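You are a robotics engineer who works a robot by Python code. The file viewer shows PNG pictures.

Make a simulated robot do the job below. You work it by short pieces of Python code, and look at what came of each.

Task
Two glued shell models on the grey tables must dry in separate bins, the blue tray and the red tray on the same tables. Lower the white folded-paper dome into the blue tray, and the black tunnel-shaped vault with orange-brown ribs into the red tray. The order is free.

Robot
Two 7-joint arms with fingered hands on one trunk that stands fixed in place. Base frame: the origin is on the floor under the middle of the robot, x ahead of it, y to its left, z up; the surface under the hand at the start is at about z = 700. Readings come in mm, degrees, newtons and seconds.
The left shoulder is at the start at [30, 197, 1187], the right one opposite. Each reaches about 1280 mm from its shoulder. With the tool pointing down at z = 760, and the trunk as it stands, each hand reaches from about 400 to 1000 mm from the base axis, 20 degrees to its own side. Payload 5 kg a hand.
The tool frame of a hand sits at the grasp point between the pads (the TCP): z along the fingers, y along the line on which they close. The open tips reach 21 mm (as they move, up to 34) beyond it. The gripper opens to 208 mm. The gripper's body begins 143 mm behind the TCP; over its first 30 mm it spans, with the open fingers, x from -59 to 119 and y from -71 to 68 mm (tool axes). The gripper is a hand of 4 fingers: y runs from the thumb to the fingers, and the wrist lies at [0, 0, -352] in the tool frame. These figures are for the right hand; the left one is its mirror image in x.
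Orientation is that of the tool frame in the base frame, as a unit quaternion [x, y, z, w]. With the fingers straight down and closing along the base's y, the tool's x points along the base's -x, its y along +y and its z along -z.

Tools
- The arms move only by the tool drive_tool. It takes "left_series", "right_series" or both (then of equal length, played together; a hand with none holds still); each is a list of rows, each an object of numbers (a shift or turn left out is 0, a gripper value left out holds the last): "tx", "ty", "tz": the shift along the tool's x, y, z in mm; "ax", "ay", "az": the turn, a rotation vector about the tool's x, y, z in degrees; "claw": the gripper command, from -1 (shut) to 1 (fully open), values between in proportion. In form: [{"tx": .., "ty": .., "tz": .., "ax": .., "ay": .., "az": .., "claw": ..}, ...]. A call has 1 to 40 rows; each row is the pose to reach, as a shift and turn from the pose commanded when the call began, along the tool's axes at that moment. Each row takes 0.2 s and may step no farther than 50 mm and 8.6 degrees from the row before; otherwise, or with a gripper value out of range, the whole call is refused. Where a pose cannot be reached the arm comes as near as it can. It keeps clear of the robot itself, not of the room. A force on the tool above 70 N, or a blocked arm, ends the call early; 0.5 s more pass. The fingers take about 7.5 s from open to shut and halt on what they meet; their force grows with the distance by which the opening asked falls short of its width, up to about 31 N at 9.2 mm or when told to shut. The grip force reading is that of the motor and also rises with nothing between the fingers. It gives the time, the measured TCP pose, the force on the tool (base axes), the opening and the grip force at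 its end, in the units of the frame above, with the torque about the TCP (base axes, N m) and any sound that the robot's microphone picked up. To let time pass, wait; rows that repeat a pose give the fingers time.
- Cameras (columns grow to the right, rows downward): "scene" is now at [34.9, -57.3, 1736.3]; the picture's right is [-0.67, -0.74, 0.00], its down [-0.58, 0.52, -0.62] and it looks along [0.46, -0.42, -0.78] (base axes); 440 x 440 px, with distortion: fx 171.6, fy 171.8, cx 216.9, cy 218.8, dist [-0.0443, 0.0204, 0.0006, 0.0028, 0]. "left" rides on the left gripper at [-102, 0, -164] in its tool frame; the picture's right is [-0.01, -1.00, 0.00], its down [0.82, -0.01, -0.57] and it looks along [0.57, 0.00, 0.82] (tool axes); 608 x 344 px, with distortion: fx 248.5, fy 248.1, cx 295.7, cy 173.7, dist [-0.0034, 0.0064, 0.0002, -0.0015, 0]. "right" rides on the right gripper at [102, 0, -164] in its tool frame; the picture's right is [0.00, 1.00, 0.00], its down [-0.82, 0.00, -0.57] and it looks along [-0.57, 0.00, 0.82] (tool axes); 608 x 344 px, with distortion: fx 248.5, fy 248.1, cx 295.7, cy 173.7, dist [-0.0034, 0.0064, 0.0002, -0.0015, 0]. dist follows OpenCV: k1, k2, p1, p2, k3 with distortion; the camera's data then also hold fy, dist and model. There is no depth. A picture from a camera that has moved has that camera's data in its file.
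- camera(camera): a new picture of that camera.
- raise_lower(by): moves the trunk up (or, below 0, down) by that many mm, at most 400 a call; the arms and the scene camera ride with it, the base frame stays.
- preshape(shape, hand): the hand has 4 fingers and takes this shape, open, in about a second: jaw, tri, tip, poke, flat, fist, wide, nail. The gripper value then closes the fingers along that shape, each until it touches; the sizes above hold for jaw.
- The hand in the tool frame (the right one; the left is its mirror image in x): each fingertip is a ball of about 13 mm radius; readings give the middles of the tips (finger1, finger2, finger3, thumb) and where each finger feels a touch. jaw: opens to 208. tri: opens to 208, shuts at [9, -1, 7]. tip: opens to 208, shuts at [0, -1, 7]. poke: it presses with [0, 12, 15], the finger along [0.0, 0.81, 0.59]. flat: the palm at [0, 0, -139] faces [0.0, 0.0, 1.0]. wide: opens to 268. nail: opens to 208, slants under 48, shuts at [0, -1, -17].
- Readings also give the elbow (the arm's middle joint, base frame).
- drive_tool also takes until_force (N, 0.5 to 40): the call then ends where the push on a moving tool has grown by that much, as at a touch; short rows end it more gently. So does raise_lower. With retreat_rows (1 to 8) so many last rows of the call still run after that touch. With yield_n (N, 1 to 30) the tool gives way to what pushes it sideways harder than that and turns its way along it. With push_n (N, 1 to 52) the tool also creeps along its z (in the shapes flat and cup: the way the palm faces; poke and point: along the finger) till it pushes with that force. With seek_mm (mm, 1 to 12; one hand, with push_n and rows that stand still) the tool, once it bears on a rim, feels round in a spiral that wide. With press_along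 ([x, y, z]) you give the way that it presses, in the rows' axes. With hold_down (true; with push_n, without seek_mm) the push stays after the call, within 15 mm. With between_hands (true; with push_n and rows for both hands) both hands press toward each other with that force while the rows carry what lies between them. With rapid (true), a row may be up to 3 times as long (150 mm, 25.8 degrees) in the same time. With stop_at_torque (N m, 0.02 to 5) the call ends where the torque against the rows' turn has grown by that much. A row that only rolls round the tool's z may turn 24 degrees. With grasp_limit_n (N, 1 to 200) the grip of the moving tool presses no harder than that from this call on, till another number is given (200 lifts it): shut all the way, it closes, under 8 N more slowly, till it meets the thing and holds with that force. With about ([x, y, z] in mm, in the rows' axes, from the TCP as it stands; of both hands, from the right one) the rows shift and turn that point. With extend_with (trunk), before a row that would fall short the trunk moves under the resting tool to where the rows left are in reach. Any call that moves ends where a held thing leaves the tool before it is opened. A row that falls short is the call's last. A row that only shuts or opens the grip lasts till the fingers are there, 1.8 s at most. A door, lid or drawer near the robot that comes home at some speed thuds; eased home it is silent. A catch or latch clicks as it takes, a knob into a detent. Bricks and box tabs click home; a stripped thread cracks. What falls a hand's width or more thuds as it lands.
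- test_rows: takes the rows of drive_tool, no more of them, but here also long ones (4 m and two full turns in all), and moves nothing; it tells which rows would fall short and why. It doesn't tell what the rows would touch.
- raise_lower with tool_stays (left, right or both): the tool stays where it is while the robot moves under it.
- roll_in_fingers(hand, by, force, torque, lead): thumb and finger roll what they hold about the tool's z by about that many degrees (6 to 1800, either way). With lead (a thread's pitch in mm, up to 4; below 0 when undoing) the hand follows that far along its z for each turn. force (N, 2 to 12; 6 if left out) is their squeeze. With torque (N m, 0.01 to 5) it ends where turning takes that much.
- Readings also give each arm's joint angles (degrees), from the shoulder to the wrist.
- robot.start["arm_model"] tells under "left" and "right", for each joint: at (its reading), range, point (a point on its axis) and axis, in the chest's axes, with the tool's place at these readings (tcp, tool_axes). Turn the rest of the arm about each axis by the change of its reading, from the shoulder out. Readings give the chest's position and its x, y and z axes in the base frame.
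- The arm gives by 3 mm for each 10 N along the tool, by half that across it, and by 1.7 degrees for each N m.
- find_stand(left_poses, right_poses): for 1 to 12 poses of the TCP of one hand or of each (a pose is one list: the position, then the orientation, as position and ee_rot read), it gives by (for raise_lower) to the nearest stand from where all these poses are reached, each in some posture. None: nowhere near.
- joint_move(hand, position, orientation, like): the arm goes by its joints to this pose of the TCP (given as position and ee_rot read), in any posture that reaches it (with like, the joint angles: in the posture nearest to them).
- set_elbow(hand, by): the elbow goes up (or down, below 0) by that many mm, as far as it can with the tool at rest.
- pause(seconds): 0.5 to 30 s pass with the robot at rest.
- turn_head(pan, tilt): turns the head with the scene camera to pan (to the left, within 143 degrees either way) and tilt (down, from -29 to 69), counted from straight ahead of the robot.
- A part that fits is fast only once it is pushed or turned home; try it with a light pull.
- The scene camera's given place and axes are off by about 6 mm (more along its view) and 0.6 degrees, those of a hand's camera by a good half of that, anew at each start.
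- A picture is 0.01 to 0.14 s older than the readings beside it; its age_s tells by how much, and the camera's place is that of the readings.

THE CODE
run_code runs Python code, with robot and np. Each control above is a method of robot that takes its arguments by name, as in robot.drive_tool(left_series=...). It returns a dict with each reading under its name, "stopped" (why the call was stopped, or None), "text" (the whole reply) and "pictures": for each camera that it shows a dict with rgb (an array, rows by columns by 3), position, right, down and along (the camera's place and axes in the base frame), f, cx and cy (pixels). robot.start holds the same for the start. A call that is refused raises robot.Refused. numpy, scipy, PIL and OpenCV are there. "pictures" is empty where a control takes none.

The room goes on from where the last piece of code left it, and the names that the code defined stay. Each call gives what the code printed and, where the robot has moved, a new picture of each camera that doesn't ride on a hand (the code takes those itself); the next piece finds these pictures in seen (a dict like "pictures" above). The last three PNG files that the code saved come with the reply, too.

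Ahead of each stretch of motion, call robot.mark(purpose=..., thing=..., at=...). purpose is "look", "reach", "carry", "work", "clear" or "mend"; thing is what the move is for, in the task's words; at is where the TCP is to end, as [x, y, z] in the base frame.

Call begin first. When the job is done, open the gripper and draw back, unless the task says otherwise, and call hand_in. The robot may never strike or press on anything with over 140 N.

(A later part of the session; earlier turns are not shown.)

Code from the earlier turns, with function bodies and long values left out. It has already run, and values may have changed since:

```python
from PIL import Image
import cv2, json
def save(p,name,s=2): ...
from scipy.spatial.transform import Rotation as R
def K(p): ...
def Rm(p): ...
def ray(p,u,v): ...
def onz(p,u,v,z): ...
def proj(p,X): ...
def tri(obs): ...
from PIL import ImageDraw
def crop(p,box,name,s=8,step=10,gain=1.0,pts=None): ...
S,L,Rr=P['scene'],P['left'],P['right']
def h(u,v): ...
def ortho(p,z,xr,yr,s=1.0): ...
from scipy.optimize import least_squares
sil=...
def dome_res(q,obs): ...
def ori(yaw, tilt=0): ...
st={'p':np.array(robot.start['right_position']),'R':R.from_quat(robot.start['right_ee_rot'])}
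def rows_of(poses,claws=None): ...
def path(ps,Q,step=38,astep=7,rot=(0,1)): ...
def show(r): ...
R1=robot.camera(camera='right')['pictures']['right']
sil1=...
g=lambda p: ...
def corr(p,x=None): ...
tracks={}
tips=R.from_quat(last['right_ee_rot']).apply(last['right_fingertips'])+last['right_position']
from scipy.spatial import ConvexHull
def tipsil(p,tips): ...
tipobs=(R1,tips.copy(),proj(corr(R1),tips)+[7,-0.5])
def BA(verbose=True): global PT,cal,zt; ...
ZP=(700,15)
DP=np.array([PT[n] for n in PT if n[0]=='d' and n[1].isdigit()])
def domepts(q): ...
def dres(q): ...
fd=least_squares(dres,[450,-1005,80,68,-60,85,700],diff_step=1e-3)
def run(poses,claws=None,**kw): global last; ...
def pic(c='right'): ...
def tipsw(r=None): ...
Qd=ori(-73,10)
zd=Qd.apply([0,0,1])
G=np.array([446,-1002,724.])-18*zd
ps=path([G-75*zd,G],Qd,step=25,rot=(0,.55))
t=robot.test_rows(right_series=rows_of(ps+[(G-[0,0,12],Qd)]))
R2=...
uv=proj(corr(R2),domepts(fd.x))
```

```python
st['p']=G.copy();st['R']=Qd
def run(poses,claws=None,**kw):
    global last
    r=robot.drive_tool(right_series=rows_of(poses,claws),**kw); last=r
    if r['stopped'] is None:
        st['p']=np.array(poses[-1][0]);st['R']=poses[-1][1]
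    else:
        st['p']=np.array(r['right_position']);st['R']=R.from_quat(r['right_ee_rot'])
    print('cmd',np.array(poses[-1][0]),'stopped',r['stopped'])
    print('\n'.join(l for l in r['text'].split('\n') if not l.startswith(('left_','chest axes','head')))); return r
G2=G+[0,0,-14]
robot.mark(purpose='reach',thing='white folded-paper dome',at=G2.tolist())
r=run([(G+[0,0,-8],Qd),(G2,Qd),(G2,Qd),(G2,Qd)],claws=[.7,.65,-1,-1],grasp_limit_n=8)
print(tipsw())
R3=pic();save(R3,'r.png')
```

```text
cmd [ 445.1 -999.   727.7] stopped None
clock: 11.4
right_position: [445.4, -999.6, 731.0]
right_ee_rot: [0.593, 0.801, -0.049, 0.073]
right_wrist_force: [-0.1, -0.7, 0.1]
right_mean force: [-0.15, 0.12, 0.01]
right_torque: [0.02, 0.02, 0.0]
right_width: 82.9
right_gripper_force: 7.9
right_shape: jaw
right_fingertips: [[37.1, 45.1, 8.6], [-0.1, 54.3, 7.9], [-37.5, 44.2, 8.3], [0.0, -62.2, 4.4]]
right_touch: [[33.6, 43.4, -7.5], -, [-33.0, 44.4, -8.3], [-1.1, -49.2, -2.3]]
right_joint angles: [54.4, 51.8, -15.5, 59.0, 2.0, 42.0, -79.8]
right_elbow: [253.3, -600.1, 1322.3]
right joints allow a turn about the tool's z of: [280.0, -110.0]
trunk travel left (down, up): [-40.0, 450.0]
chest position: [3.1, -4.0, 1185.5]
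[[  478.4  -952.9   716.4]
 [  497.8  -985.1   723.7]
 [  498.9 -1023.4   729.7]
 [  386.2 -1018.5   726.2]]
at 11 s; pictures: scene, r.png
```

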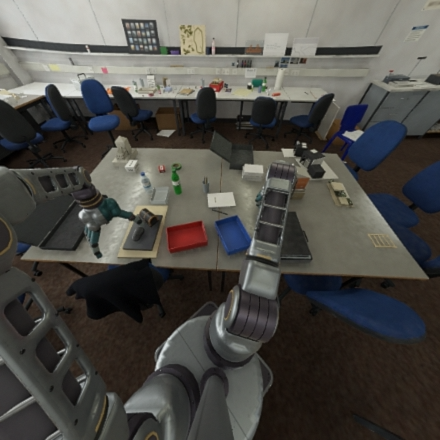

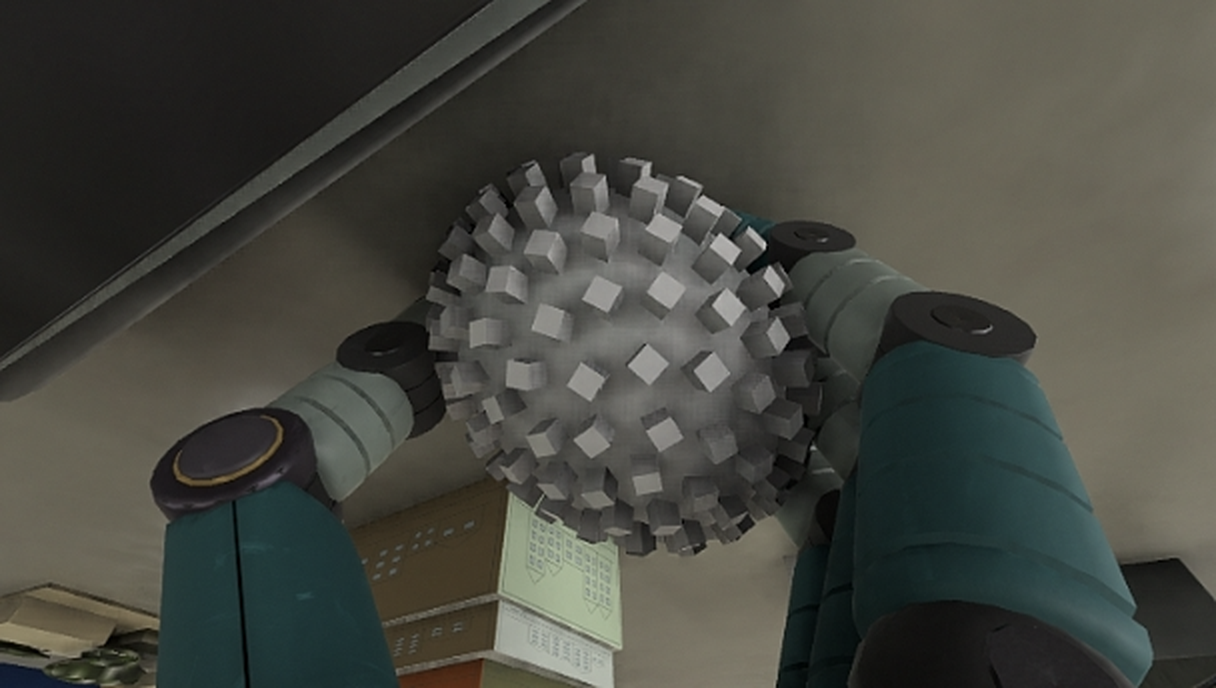

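```python
def lab(p,box,name,pts,labels,s=4):
    crop(p,box,name,s,step=20)
    im=Image.open(name);d=ImageDraw.Draw(im)
    for (u_,v_),l in zip(pts,labels):
        X=(u_-box[0]+.5)*s;Y=(v_-box[1]+.5)*s;d.ellipse([X-2,Y-2,X+2,Y+2],fill='red');d.text((X+3,Y),l,fill='blue')
    im.save(name)
dn=[n for n in PT if n[0]=='d' and n[1].isdigit()]
lab(R2,(190,50,400,250),'a.png',proj(corr(R2),[PT[n] for n in dn]),dn,5)
crop(R3,(200,65,430,285),'b.png',5,step=20,gain=1.3)
```

```text
at 11 s; pictures: a.png, b.png
```

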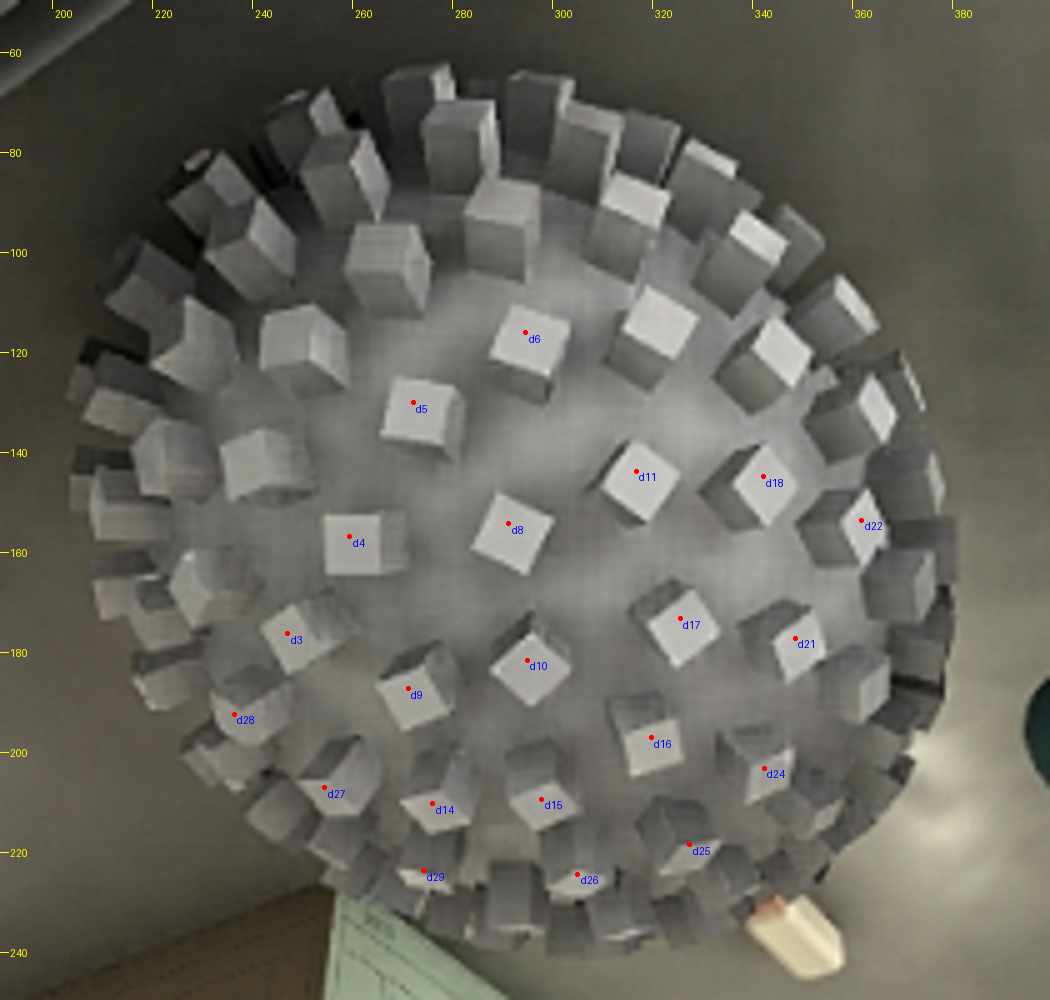

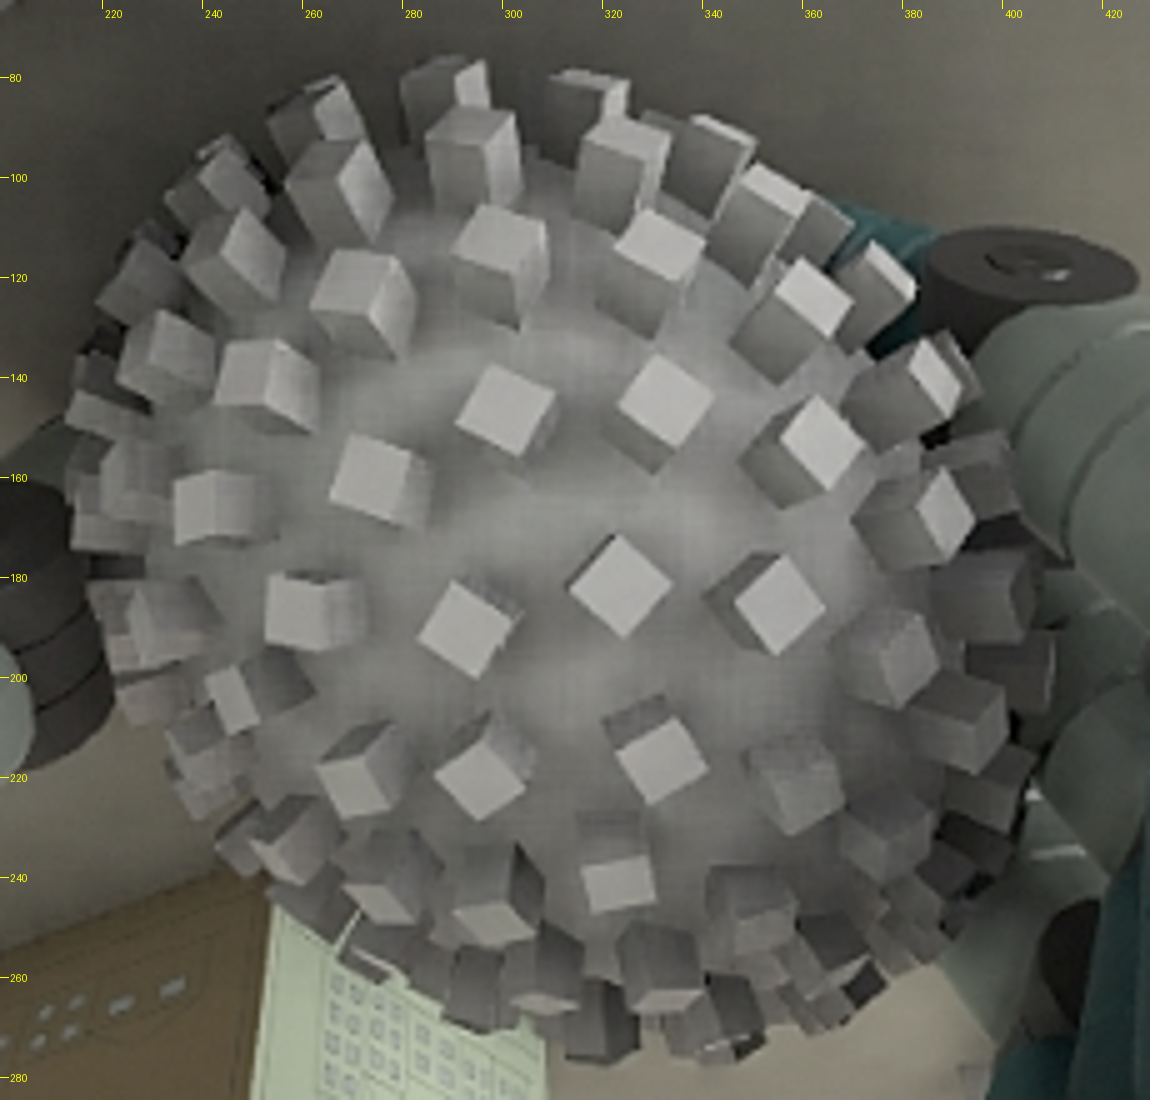

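```python
o2={'d6':(530,343),'d5':(415,412),'d8':(512,533),'d11':(641,481),'d18':(766,486),'d4':(351,544),'d3':(290,638),'d9':(412,695),'d10':(531,669),'d17':(684,627),'d21':(800,645),'d22':(866,528),'d16':(654,749),'d15':(544,807),'d14':(436,811)}
o3={'d6':(506,410),'d5':(371,477),'d8':(464,628),'d11':(620,586),'d18':(780,604),'d4':(294,611),'d3':(232,699),'d9':(350,787),'d10':(481,782),'d17':(662,761),'d16':(619,889),'d15':(496,924),'d14':(382,904)}
for n,uv in o2.items(): tracks[n].append((R2,uv[0]/5+189.5,uv[1]/5+49.5))
BA()
X=np.array([PT[n] for n in o3]);uv=np.array(list(o3.values()))/5+[199.5,64.5]
C0=np.array([446,-1002,730.])
def mv(q,X): return R.from_rotvec(q[3:],degrees=True).apply(X-C0)+C0+q[:3]
fp=least_squares(lambda q:(proj(corr(R3),mv(q,X))-uv).ravel(),np.zeros(6));print(fp.x,fp.fun)
# shape with a free underside, from all four outlines
DP=np.array([PT[n] for n in dn])
sil2=np.array([(445,63),(572,76),(678,120),(735,160),(822,240),(878,322),(925,405),(945,490),(957,560),(945,700),(914,770),(828,880),(715,935),(625,955),(490,945),(315,865),(247,815),(182,745),(132,685),(92,600),(70,480),(68,385),(104,295),(166,200),(190,155),(280,95)])/5+[189.5,49.5]
sil3=np.array([(455,55),(620,75),(755,138),(850,220),(915,285),(982,390),(1035,570),(1055,650),(1035,760),(1008,865),(948,945),(886,990),(830,1030),(745,1065),(605,1065),(480,1033),(345,965),(215,848),(168,775),(115,695),(70,545),(65,415),(96,300),(165,198),(222,137),(335,75)])/5+[199.5,64.5]
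def ell(q):
    cx,cy,a,b,an,hh,z0=q
    T,Ph=np.meshgrid(np.linspace(-np.pi/2,np.pi/2,40),np.linspace(0,2*np.pi,90))
    X=np.c_[a*(np.cos(T)*np.cos(Ph)).ravel(),b*(np.cos(T)*np.sin(Ph)).ravel(),hh*np.sin(T).ravel()]
    return R.from_euler('z',an,degrees=True).apply(X)+[cx,cy,z0]
def dres2(q):
    out=[];X=ell(q)
    for p,s,XX in [(corr(Rr),sil,X),(corr(R1),sil1,X),(corr(R2),sil2,X),(corr(R3),sil3,mv(fp.x,X))]:
        eq=ConvexHull(proj(p,XX)).equations; out+=list((np.array(s)@eq[:,:2].T+eq[:,2]).max(1))
    l=R.from_euler('z',-q[4],degrees=True).apply(DP-[q[0],q[1],q[6]])/[q[2],q[3],q[5]]
    out+=list((np.linalg.norm(l,axis=1)-1)*40)
    return np.array(out)
fe=least_squares(dres2,fd.x,diff_step=1e-3);print(fe.x,np.sqrt(np.mean(fe.fun**2)))
```

```text
[[1.58, 0.33, 0.07, -0.21, 0.67, 0.33], [3.38, -0.31, -0.18, 0.01, 0.61, -0.04], [-1.1, -5.0, -2.58, -0.0, -0.25, 0.71]] zt 702.5916777794968 2.8894741301229363 rms 0.49215912348613267
[ 11.2   7.1  15.5   3.8 -11.4   3.1] [ 0.1 -0.1 -0.4 -0.1  0.4 -0.2 -0.   0.2 -0.2  0.5 -0.2  0.4 -0.2  0.3
  0.8 -0.9 -0.2 -0.4  0.1 -0.2  0.2 -0.  -0.2  0.5 -0.2  0.1]
[  445.2 -1001.7    80.7    65.    -45.1    58.1   734.2] 1.4911624405904562
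at 11 s; pictures: none, as the robot has not moved
```

```python
rr=robot.camera(camera='right');print(rr.get('clock'),rr.get('right_width'),cv2.phaseCorrelate(g(R3)[70:280,210:420],g(rr['pictures']['right'])[70:280,210:420]))
B=np.array([PT[f'blue{i}'] for i in (1,2,3,4)]);print(B,B.mean(0))
Qb=ori(-104.5,10)
off=Qb.apply(Qd.inv().apply(mv(fp.x,np.array([445.2,-1001.7,734.2]))-np.array(last['right_position'])));print(off)
Tb=B.mean(0)-off*0.4;Tb[2]=815
p0=st['p']
ps=path([p0+[0,0,70],p0+[0,12,125],[p0[0],-920,878],[Tb[0],-760,878],[Tb[0],Tb[1]-30,848],Tb],Qb,step=30,astep=4,rot=(.2,.95))
t=robot.test_rows(right_series=rows_of(ps+[(Tb-[0,0,85],Qb)]));print(Tb,len(ps),t['text'])
if 'every row' in t['text']:
    robot.mark(purpose='carry',thing='white folded-paper dome',at=[float(Tb[0]),float(Tb[1]),731.])
    r=run(ps)
    R4=pic();save(R4,'r.png')
```

```text
None None ((-0.0047997827383454705, 0.0007107686867016128), 0.9941729531611925)
[[ 591.8 -565.2  760.3]
 [ 529.9 -728.1  750.4]
 [ 358.  -465.2  753.6]
 [ 292.1 -625.8  760.1]] [ 442.9 -596.1  756.1]
[11.1 -1.4 18.4]
[ 438.5 -595.5  815. ] 25 every row is in reach
right fingertips at the last pose, as now bent (base frame): [[490.0, -573.0, 719.0], [490.0, -611.0, 725.0], [472.0, -644.0, 731.0], [378.0, -581.0, 728.0]]
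cmd [ 438.5 -595.5  815. ] stopped None
clock: 16.8
right_position: [437.1, -596.4, 817.9]
right_ee_rot: [0.787, 0.61, -0.068, 0.053]
right_wrist_force: [0.4, 0.6, -0.7]
right_torque: [-0.02, 0.03, 0.0]
right_width: 37.5
right_gripper_force: 7.7
right_shape: jaw
right_fingertips: [[37.3, 19.1, 6.8], [0.1, 30.3, 6.9], [-37.1, 19.9, 6.8], [-0.5, -39.6, 5.0]]
right_touch: [[32.7, 41.4, -37.9], [0.9, 54.6, -47.5], [-29.2, 51.5, -89.5], [0.1, -29.9, -7.7]]
right_joint angles: [1.1, 29.8, -44.7, 119.7, -10.8, 20.9, -14.1]
right_elbow: [295.0, -367.6, 1550.3]
right joints allow a turn about the tool's z of: [250.0, -200.0]
trunk travel left (down, up): [-40.0, 450.0]
chest position: [5.0, -2.6, 1186.1]
at 17 s; pictures: scene, r.png
```

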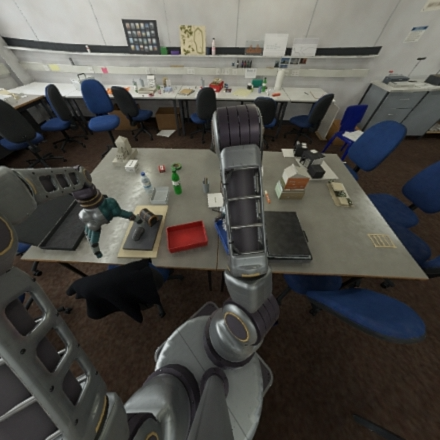

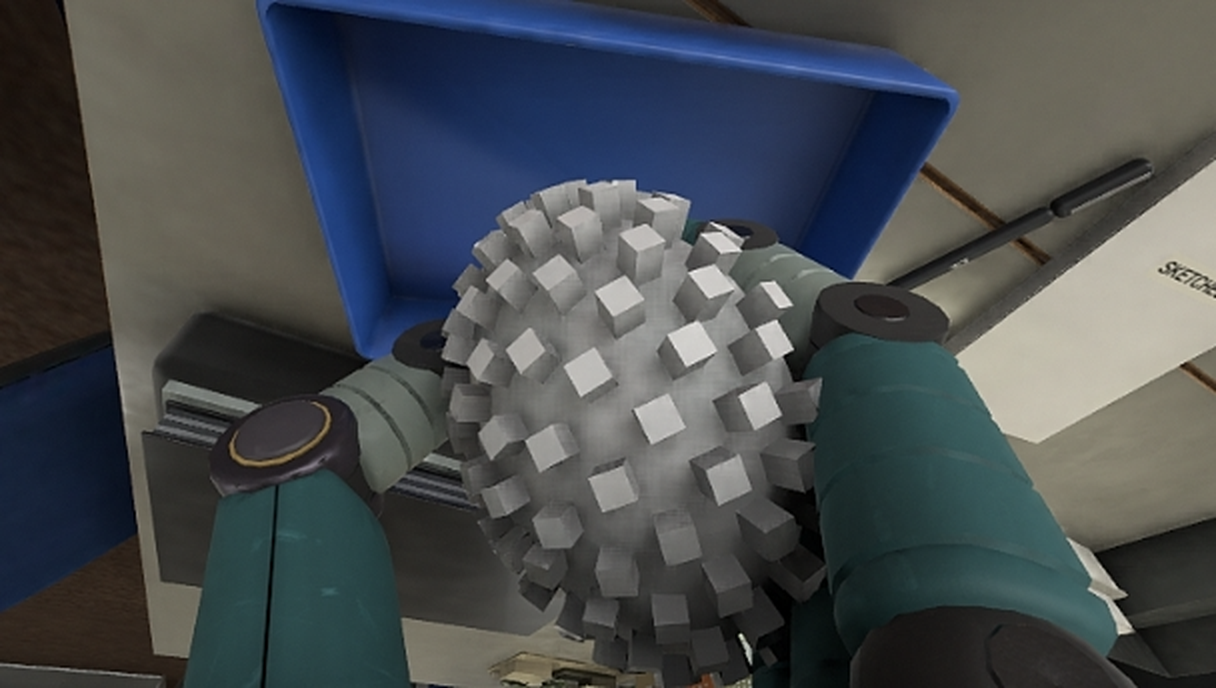

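```python
S4=seen['scene'];S4['cam']='scene'
crop(R4,(205,80,435,344),'a.png',4,step=20,gain=1.4)
crop(R4,(110,0,500,200),'b.png',3,step=20,gain=1.5)
crop(S4,(230,150,360,280),'c.png',7,gain=1.2)
```

```text
at 17 s; pictures: a.png, b.png, c.png
```

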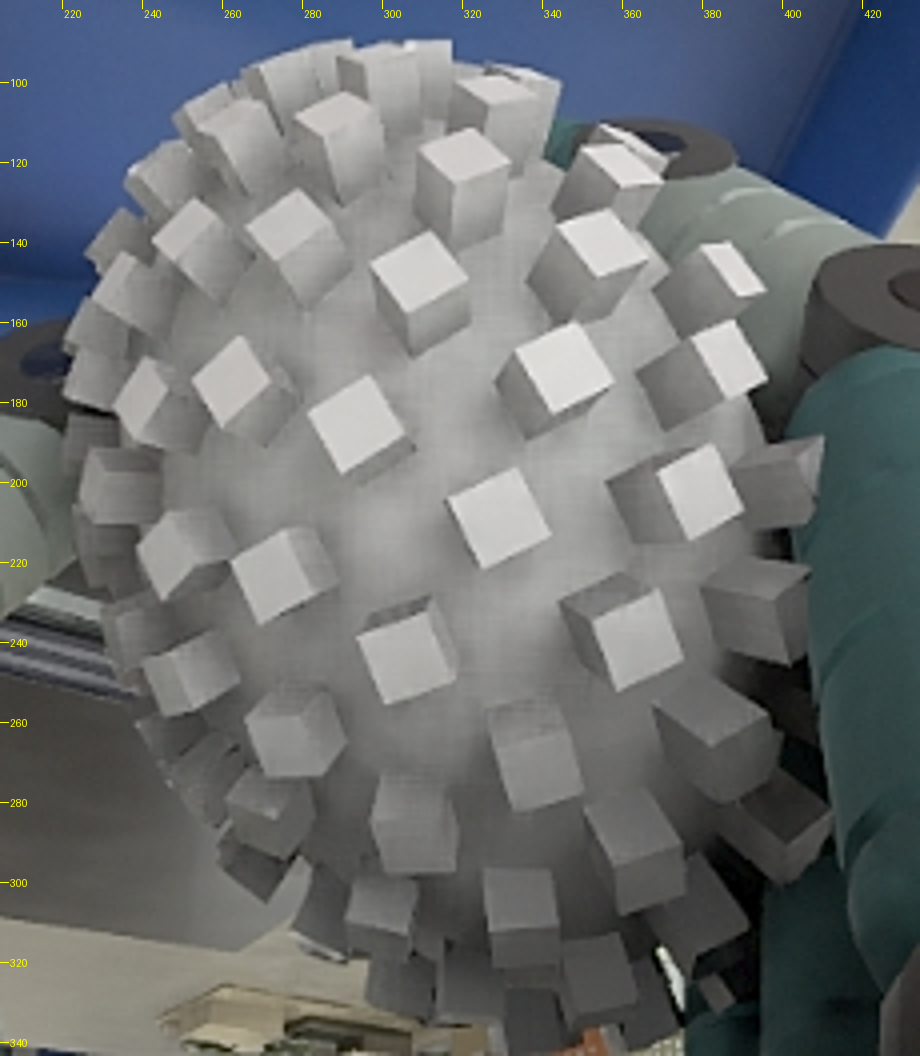

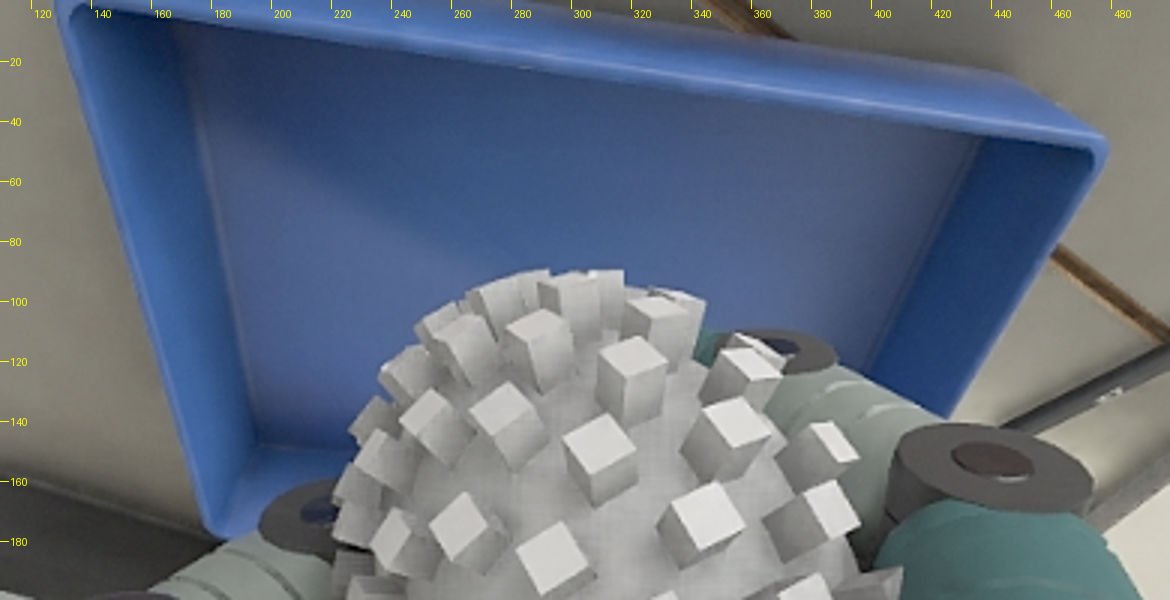

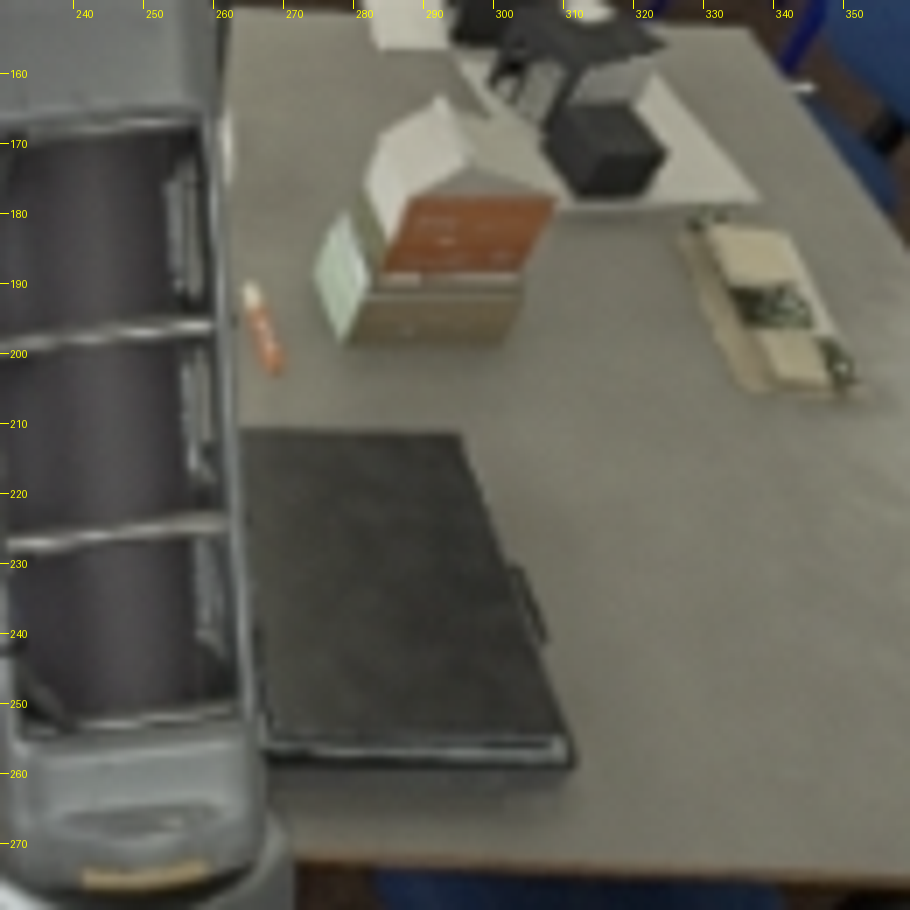

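```python
ex3=np.array([(665,402),(822,443),(945,514),(935,379),(813,296),(660,244),(503,237),(777,193),(625,142),(893,272),(385,290),(500,148),(722,130),(365,182)])/5+[199.5,64.5]
q=fe.x;Re=R.from_euler('z',q[4],degrees=True);ce=np.array([q[0],q[1],q[6]]);ax_=np.array([q[2],q[3],q[5]])
Rp=R.from_rotvec(fp.x[3:],degrees=True)
ext=[]
for uv in ex3:
    o=Rp.inv().apply(corr(R3)['position']-C0-fp.x[:3])+C0; d=Rp.inv().apply(ray(corr(R3),*uv))
    a=Re.inv().apply(o-ce)/ax_;b=Re.inv().apply(d)/ax_
    disc=(a@b)**2-(b@b)*(a@a-1); t=(-(a@b)-np.sqrt(max(disc,0)))/(b@b); ext.append(o+t*d)
M=np.vstack([DP,ext]);Mn=dn+[f'e{i}' for i in range(len(ext))]
s4=np.array([(420,272),(463,155),(604,244),(563,367),(356,425),(499,518),(700,491),(731,360),(231,381),(289,227),(406,657),(638,639),(270,580),(540,770),(335,112),(622,167),(187,232),(141,395),(735,268),(492,92)])/4+[204.5,79.5]
c3,c4=corr(R3),corr(R4)
Rt=R.from_matrix(Rm(c4)@Rm(c3).T)
cc=Rt.apply(mv(fp.x,ce)-c3['position'])+c4['position']; Rb=Rt*Rp
def place(q,X): return (R.from_rotvec(Qb.apply(q[3:]),degrees=True)*Rb).apply(X-ce)+cc+Qb.apply(q[:3])
def pj(p,X):
    c=(X-p['position'])@Rm(p);return c[:,:2]/c[:,2:]*[p['f'],p['fy']]+[p['cx'],p['cy']]
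def r4(q):
    uv=pj(c4,place(q,M));D=s4[:,None]-uv[None];i=np.linalg.norm(D,axis=2).argmin(1);return D[np.arange(len(s4)),i].ravel()
rng=np.random.default_rng(0);out=[]
for k in range(250):
    q0=np.r_[rng.normal([0,-5,-20],6),rng.normal([-15,0,0],[15,10,12])]
    f=least_squares(r4,q0,loss='cauchy',f_scale=4,max_nfev=25);out.append((f.cost,f.x))
out.sort(key=lambda a:a[0])
for c,x in out[:6]:print(round(c),x)
q4=out[0][1];Rd4=R.from_rotvec(Qb.apply(q4[3:]),degrees=True)*Rb
print('centre',place(q4,ce),'up',np.round(Rd4.apply([0,0,1]),2).tolist(),'long',np.round((Rd4*Re).apply([1,0,0]),2).tolist())
lab(R4,(205,80,435,344),'a.png',pj(c4,place(q4,M)),Mn,4)
tracks['blue1'].append((R4,477.5,46));tracks['blue4'].append((R4,180,177.5))
BA();print([PT[f'blue{i}'] for i in (1,2,3,4)])
ortho(corr(R4),757,(260,640),(-780,-400),2.5).save('b.png')
```

```text
120 [  0.8   3.4 -26.2 -31.5   5.1   2.2]
120 [  0.8   3.4 -26.2 -31.5   5.1   2.2]
120 [  0.8   3.4 -26.2 -31.5   5.1   2.2]
120 [  0.8   3.4 -26.2 -31.5   5.1   2.2]
120 [  0.8   3.4 -26.2 -31.5   5.1   2.2]
120 [  0.8   3.4 -26.2 -31.5   5.1   2.2]
centre [ 453.9 -593.   861.6] up [-0.69, 0.05, 0.73] long [0.23, -0.93, 0.28]
[[1.57, 0.64, -1.87, -0.28, 0.65, 0.25], [2.23, -0.81, -0.14, -0.07, 0.48, -0.18], [-1.08, -4.4, -2.56, 0.17, -0.19, 0.63]] zt 701.4667225556357 2.810019368622377 rms 0.5102256183603862
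[array([ 591.6, -563.2,  756.8]), array([ 530.3, -727.9,  748.5]), array([ 357.2, -464.2,  752.3]), array([ 289.5, -626.9,  757.1])]
at 17 s; pictures: a.png, b.png
```

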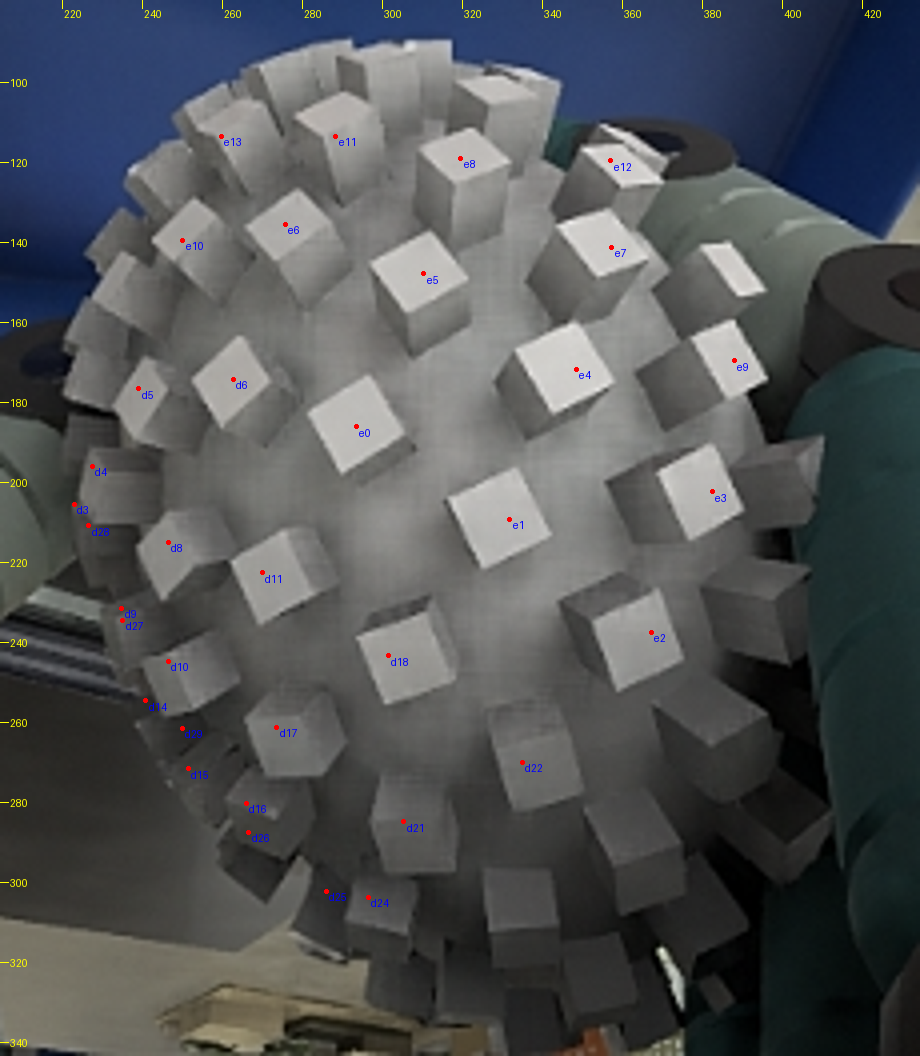

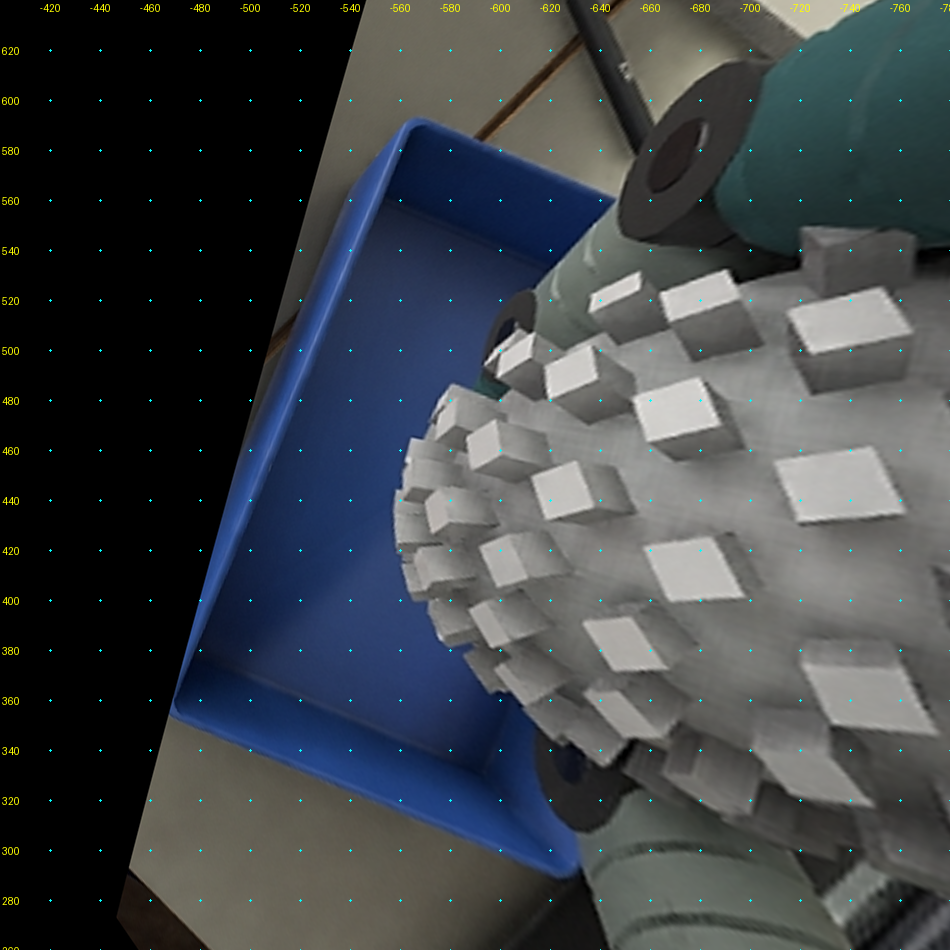

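```python
ub=np.array([0.925,-0.381,0]);Cb=np.array([442,-596.5,0])
Tp=np.array([418.5,-595.5,731.])
robot.mark(purpose='carry',thing='white folded-paper dome',at=Tp.tolist())
r=run(path([[421,-595.5,785],Tp+[0,0,14]],Qb,step=20))
if r['stopped'] is None and np.linalg.norm(r['right_wrist_force'])<3:
    r=run([(Tp+[0,0,z],Qb) for z in (9,4,0)],until_force=3)
    print(tipsw())
R5=pic();save(R5,'r.png')
```

```text
cmd [ 418.5 -595.5  745. ] stopped None
clock: 18.3
right_position: [418.4, -594.4, 748.7]
right_ee_rot: [0.787, 0.611, -0.068, 0.052]
right_wrist_force: [-1.5, 0.2, -0.2]
right_torque: [-0.08, -0.03, 0.05]
right_width: 37.9
right_gripper_force: 8.3
right_shape: jaw
right_fingertips: [[37.3, 19.1, 6.8], [-0.2, 29.3, 7.4], [-37.1, 19.9, 6.8], [-0.5, -39.6, 5.0]]
right_touch: [[31.7, 39.4, -35.2], [1.2, 52.8, -48.0], [-27.9, 50.9, -90.5], [1.5, -30.3, -7.9]]
right_joint angles: [8.3, 36.0, -40.0, 120.9, -9.1, 12.3, -15.5]
right_elbow: [330.4, -391.8, 1507.3]
right joints allow a turn about the tool's z of: [260.0, -210.0]
trunk travel left (down, up): [-40.0, 450.0]
chest position: [4.9, -2.6, 1186.1]
cmd [ 418.5 -595.5  731. ] stopped None
clock: 19.4
right_position: [418.0, -595.0, 734.4]
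right_ee_rot: [0.788, 0.609, -0.067, 0.055]
right_wrist_force: [-0.6, 0.6, -0.7]
right_torque: [-0.04, 0.06, 0.04]
right_width: 31.7
right_gripper_force: 3.5
right_shape: jaw
right_fingertips: [[37.1, 17.8, 8.5], [0.1, 27.6, 7.0], [-37.4, 18.1, 6.4], [0.4, -34.3, 5.6]]
right_touch: [[36.1, 15.6, 2.2], -, -, [8.2, -36.5, -24.7]]
right_joint angles: [9.4, 37.5, -39.2, 120.6, -8.8, 10.6, -15.4]
right_elbow: [336.0, -395.4, 1498.0]
right joints allow a turn about the tool's z of: [260.0, -210.0]
trunk travel left (down, up): [-40.0, 450.0]
chest position: [4.9, -2.7, 1186.1]
[[ 444.1 -565.6  719.7]
 [ 444.5 -603.   727.6]
 [ 426.  -636.3  734.6]
 [ 384.7 -586.9  728.6]]
at 19 s; pictures: scene, r.png
```

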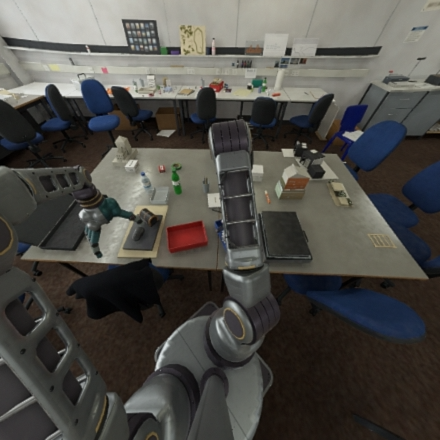

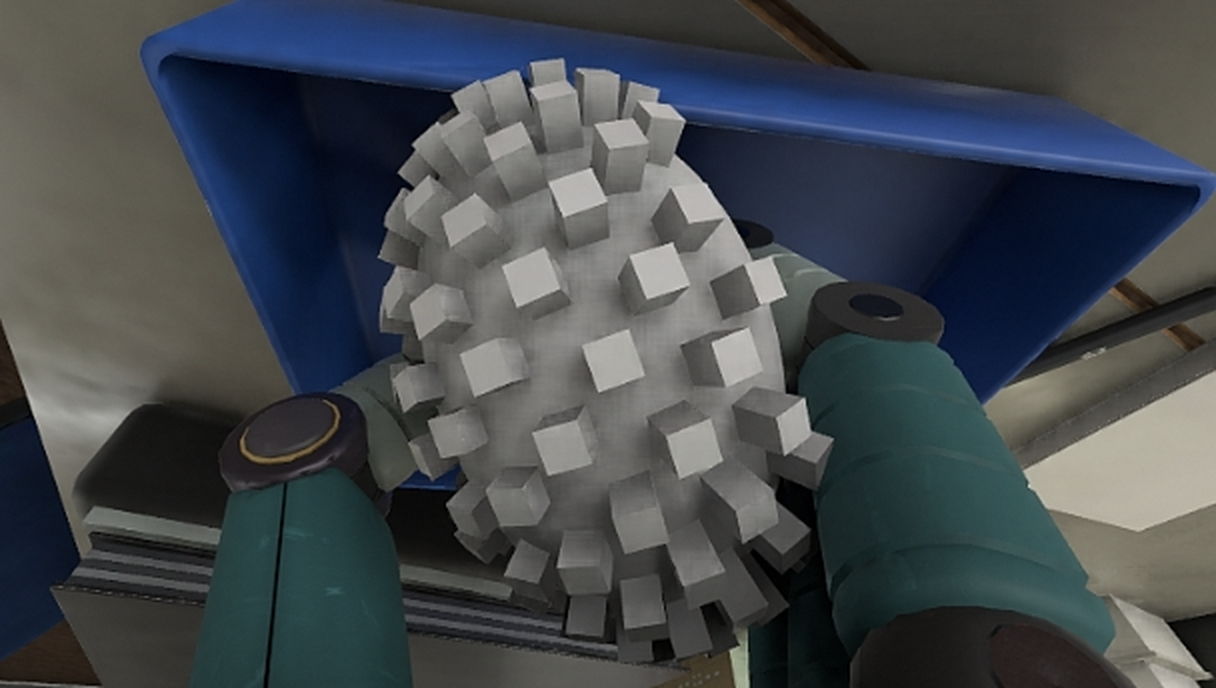

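```python
rr=robot.camera(camera='right');print(rr['text'])
R6=pic();save(R6,'r.png');L6=pic('left');crop(L6,(440,80,608,280),'l.png',5,gain=1.3)
print(robot.test_rows(right_series=[{'tx':0}])['text'])
```

```text
taken
every row is in reach
right fingertips at the last pose, as now bent (base frame): [[444.0, -566.0, 719.0], [444.0, -604.0, 726.0], [426.0, -637.0, 733.0], [384.0, -588.0, 729.0]]
at 19 s; pictures: scene, r.png, l.png
```

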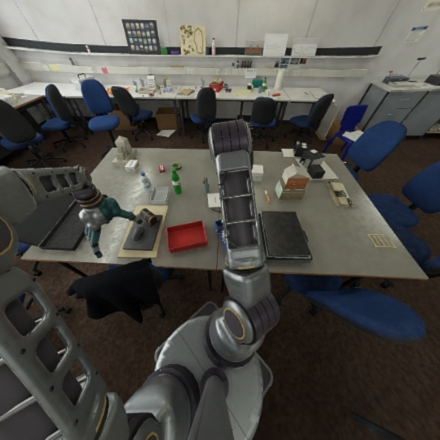

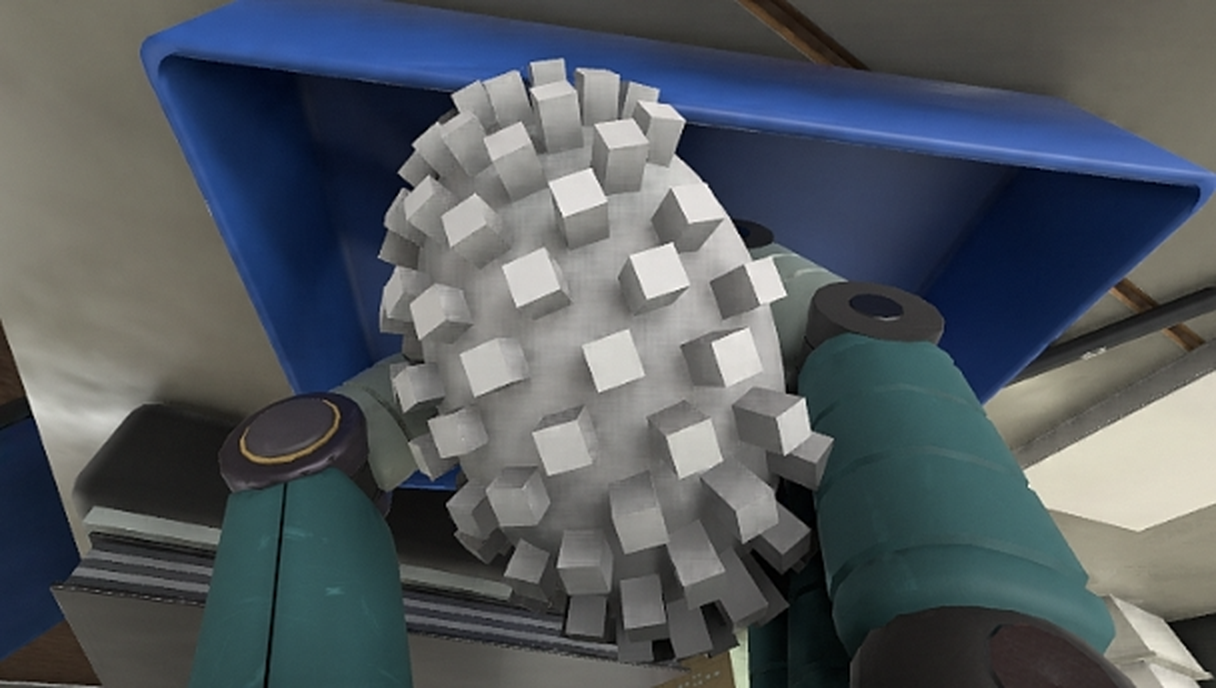

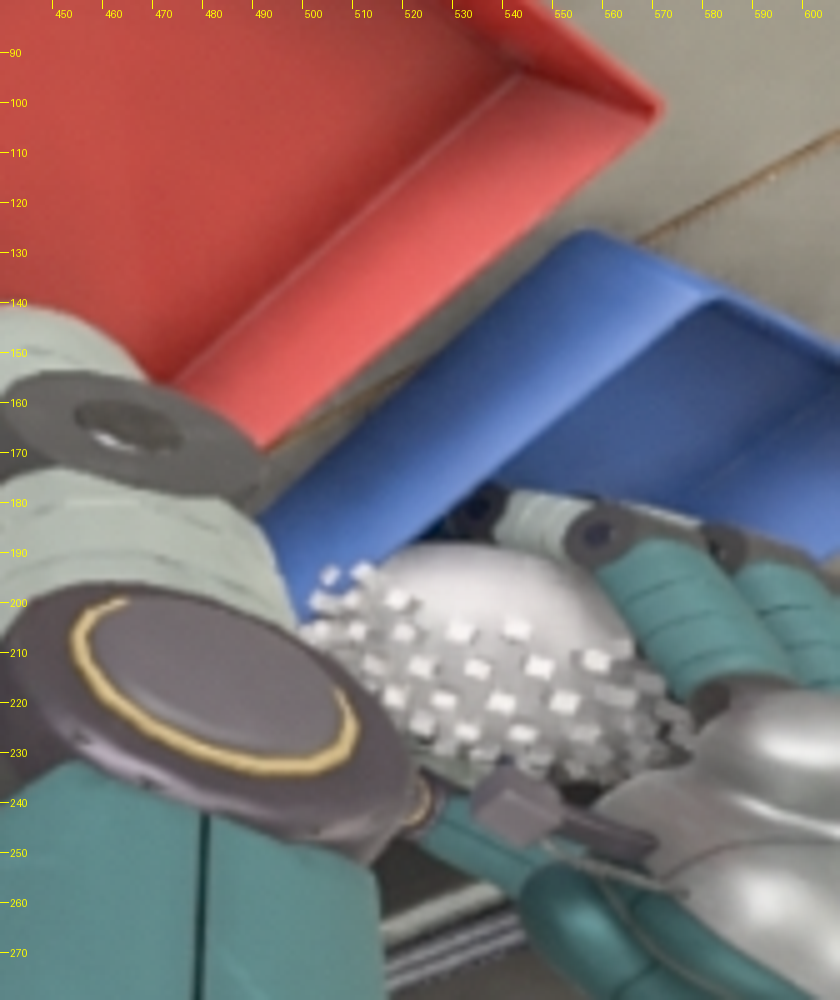

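```python
s4o=s4.copy()
s4=np.array([h(*a) for a in [(613,361),(654,267),(530,275),(577,190),(737,356),(485,368),(561,450),(693,451),(466,219),(432,314),(697,200),(619,135),(767,280),(792,423),(506,139),(552,94),(640,528),(452,438)]])
c4=corr(R6)
Rt=R.from_matrix(Rm(c4)@Rm(c3).T)
cc=Rt.apply(mv(fp.x,ce)-c3['position'])+c4['position']; Rb=Rt*Rp
out=[]
for k in range(300):
    q0=q4+np.r_[rng.normal([12,-10,0],8),rng.normal([-20,0,0],[15,12,12])]
    f=least_squares(r4,q0,loss='cauchy',f_scale=4,max_nfev=25);out.append((f.cost,f.x))
out.sort(key=lambda a:a[0])
for c,x in out[:5]:print(round(c),x)
q6=out[0][1];Rd6=R.from_rotvec(Qb.apply(q6[3:]),degrees=True)*Rb
print('centre',place(q6,ce),'up',np.round(Rd6.apply([0,0,1]),2).tolist(),'long',np.round((Rd6*Re).apply([1,0,0]),2).tolist())
vb=np.array([0.381,0.925,0])
E=ell(fe.x);E=E[E[:,2]>728];W=place(q6,E)
print('u',((W-Cb)@ub).min(),((W-Cb)@ub).max(),'v',((W-Cb)@vb).min(),((W-Cb)@vb).max(),'z',W[:,2].min(),W[((W-Cb)@vb).argmax()])
lab(R6,(180,20,435,344),'a.png',pj(c4,place(q6,M)),Mn,3)
uv=proj(corr(L6),W);crop(L6,(440,80,608,280),'l.png',5,gain=1.3,pts=uv[ConvexHull(uv).vertices])
```

```text
276 [ 40.1  -0.5 -16.7 -40.1  31.   26.4]
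277 [ 35.3  -2.2 -19.2 -39.7  26.   25.3]
287 [ 21.3   6.5 -37.  -46.2   5.7  -0.9]
287 [ 21.3   6.5 -37.  -46.2   5.7  -0.9]
287 [ 21.3   6.5 -37.  -46.2   5.7  -0.9]
centre [ 439.9 -557.8  762.5] up [-0.89, -0.03, 0.45] long [-0.05, -0.99, -0.15]
u -79.2740694031959 26.14729877974379 v -43.139013245821374 110.95090435890543 z 703.1052183717336 [ 447.  -478.6  775.8]
at 19 s; pictures: a.png, l.png
```

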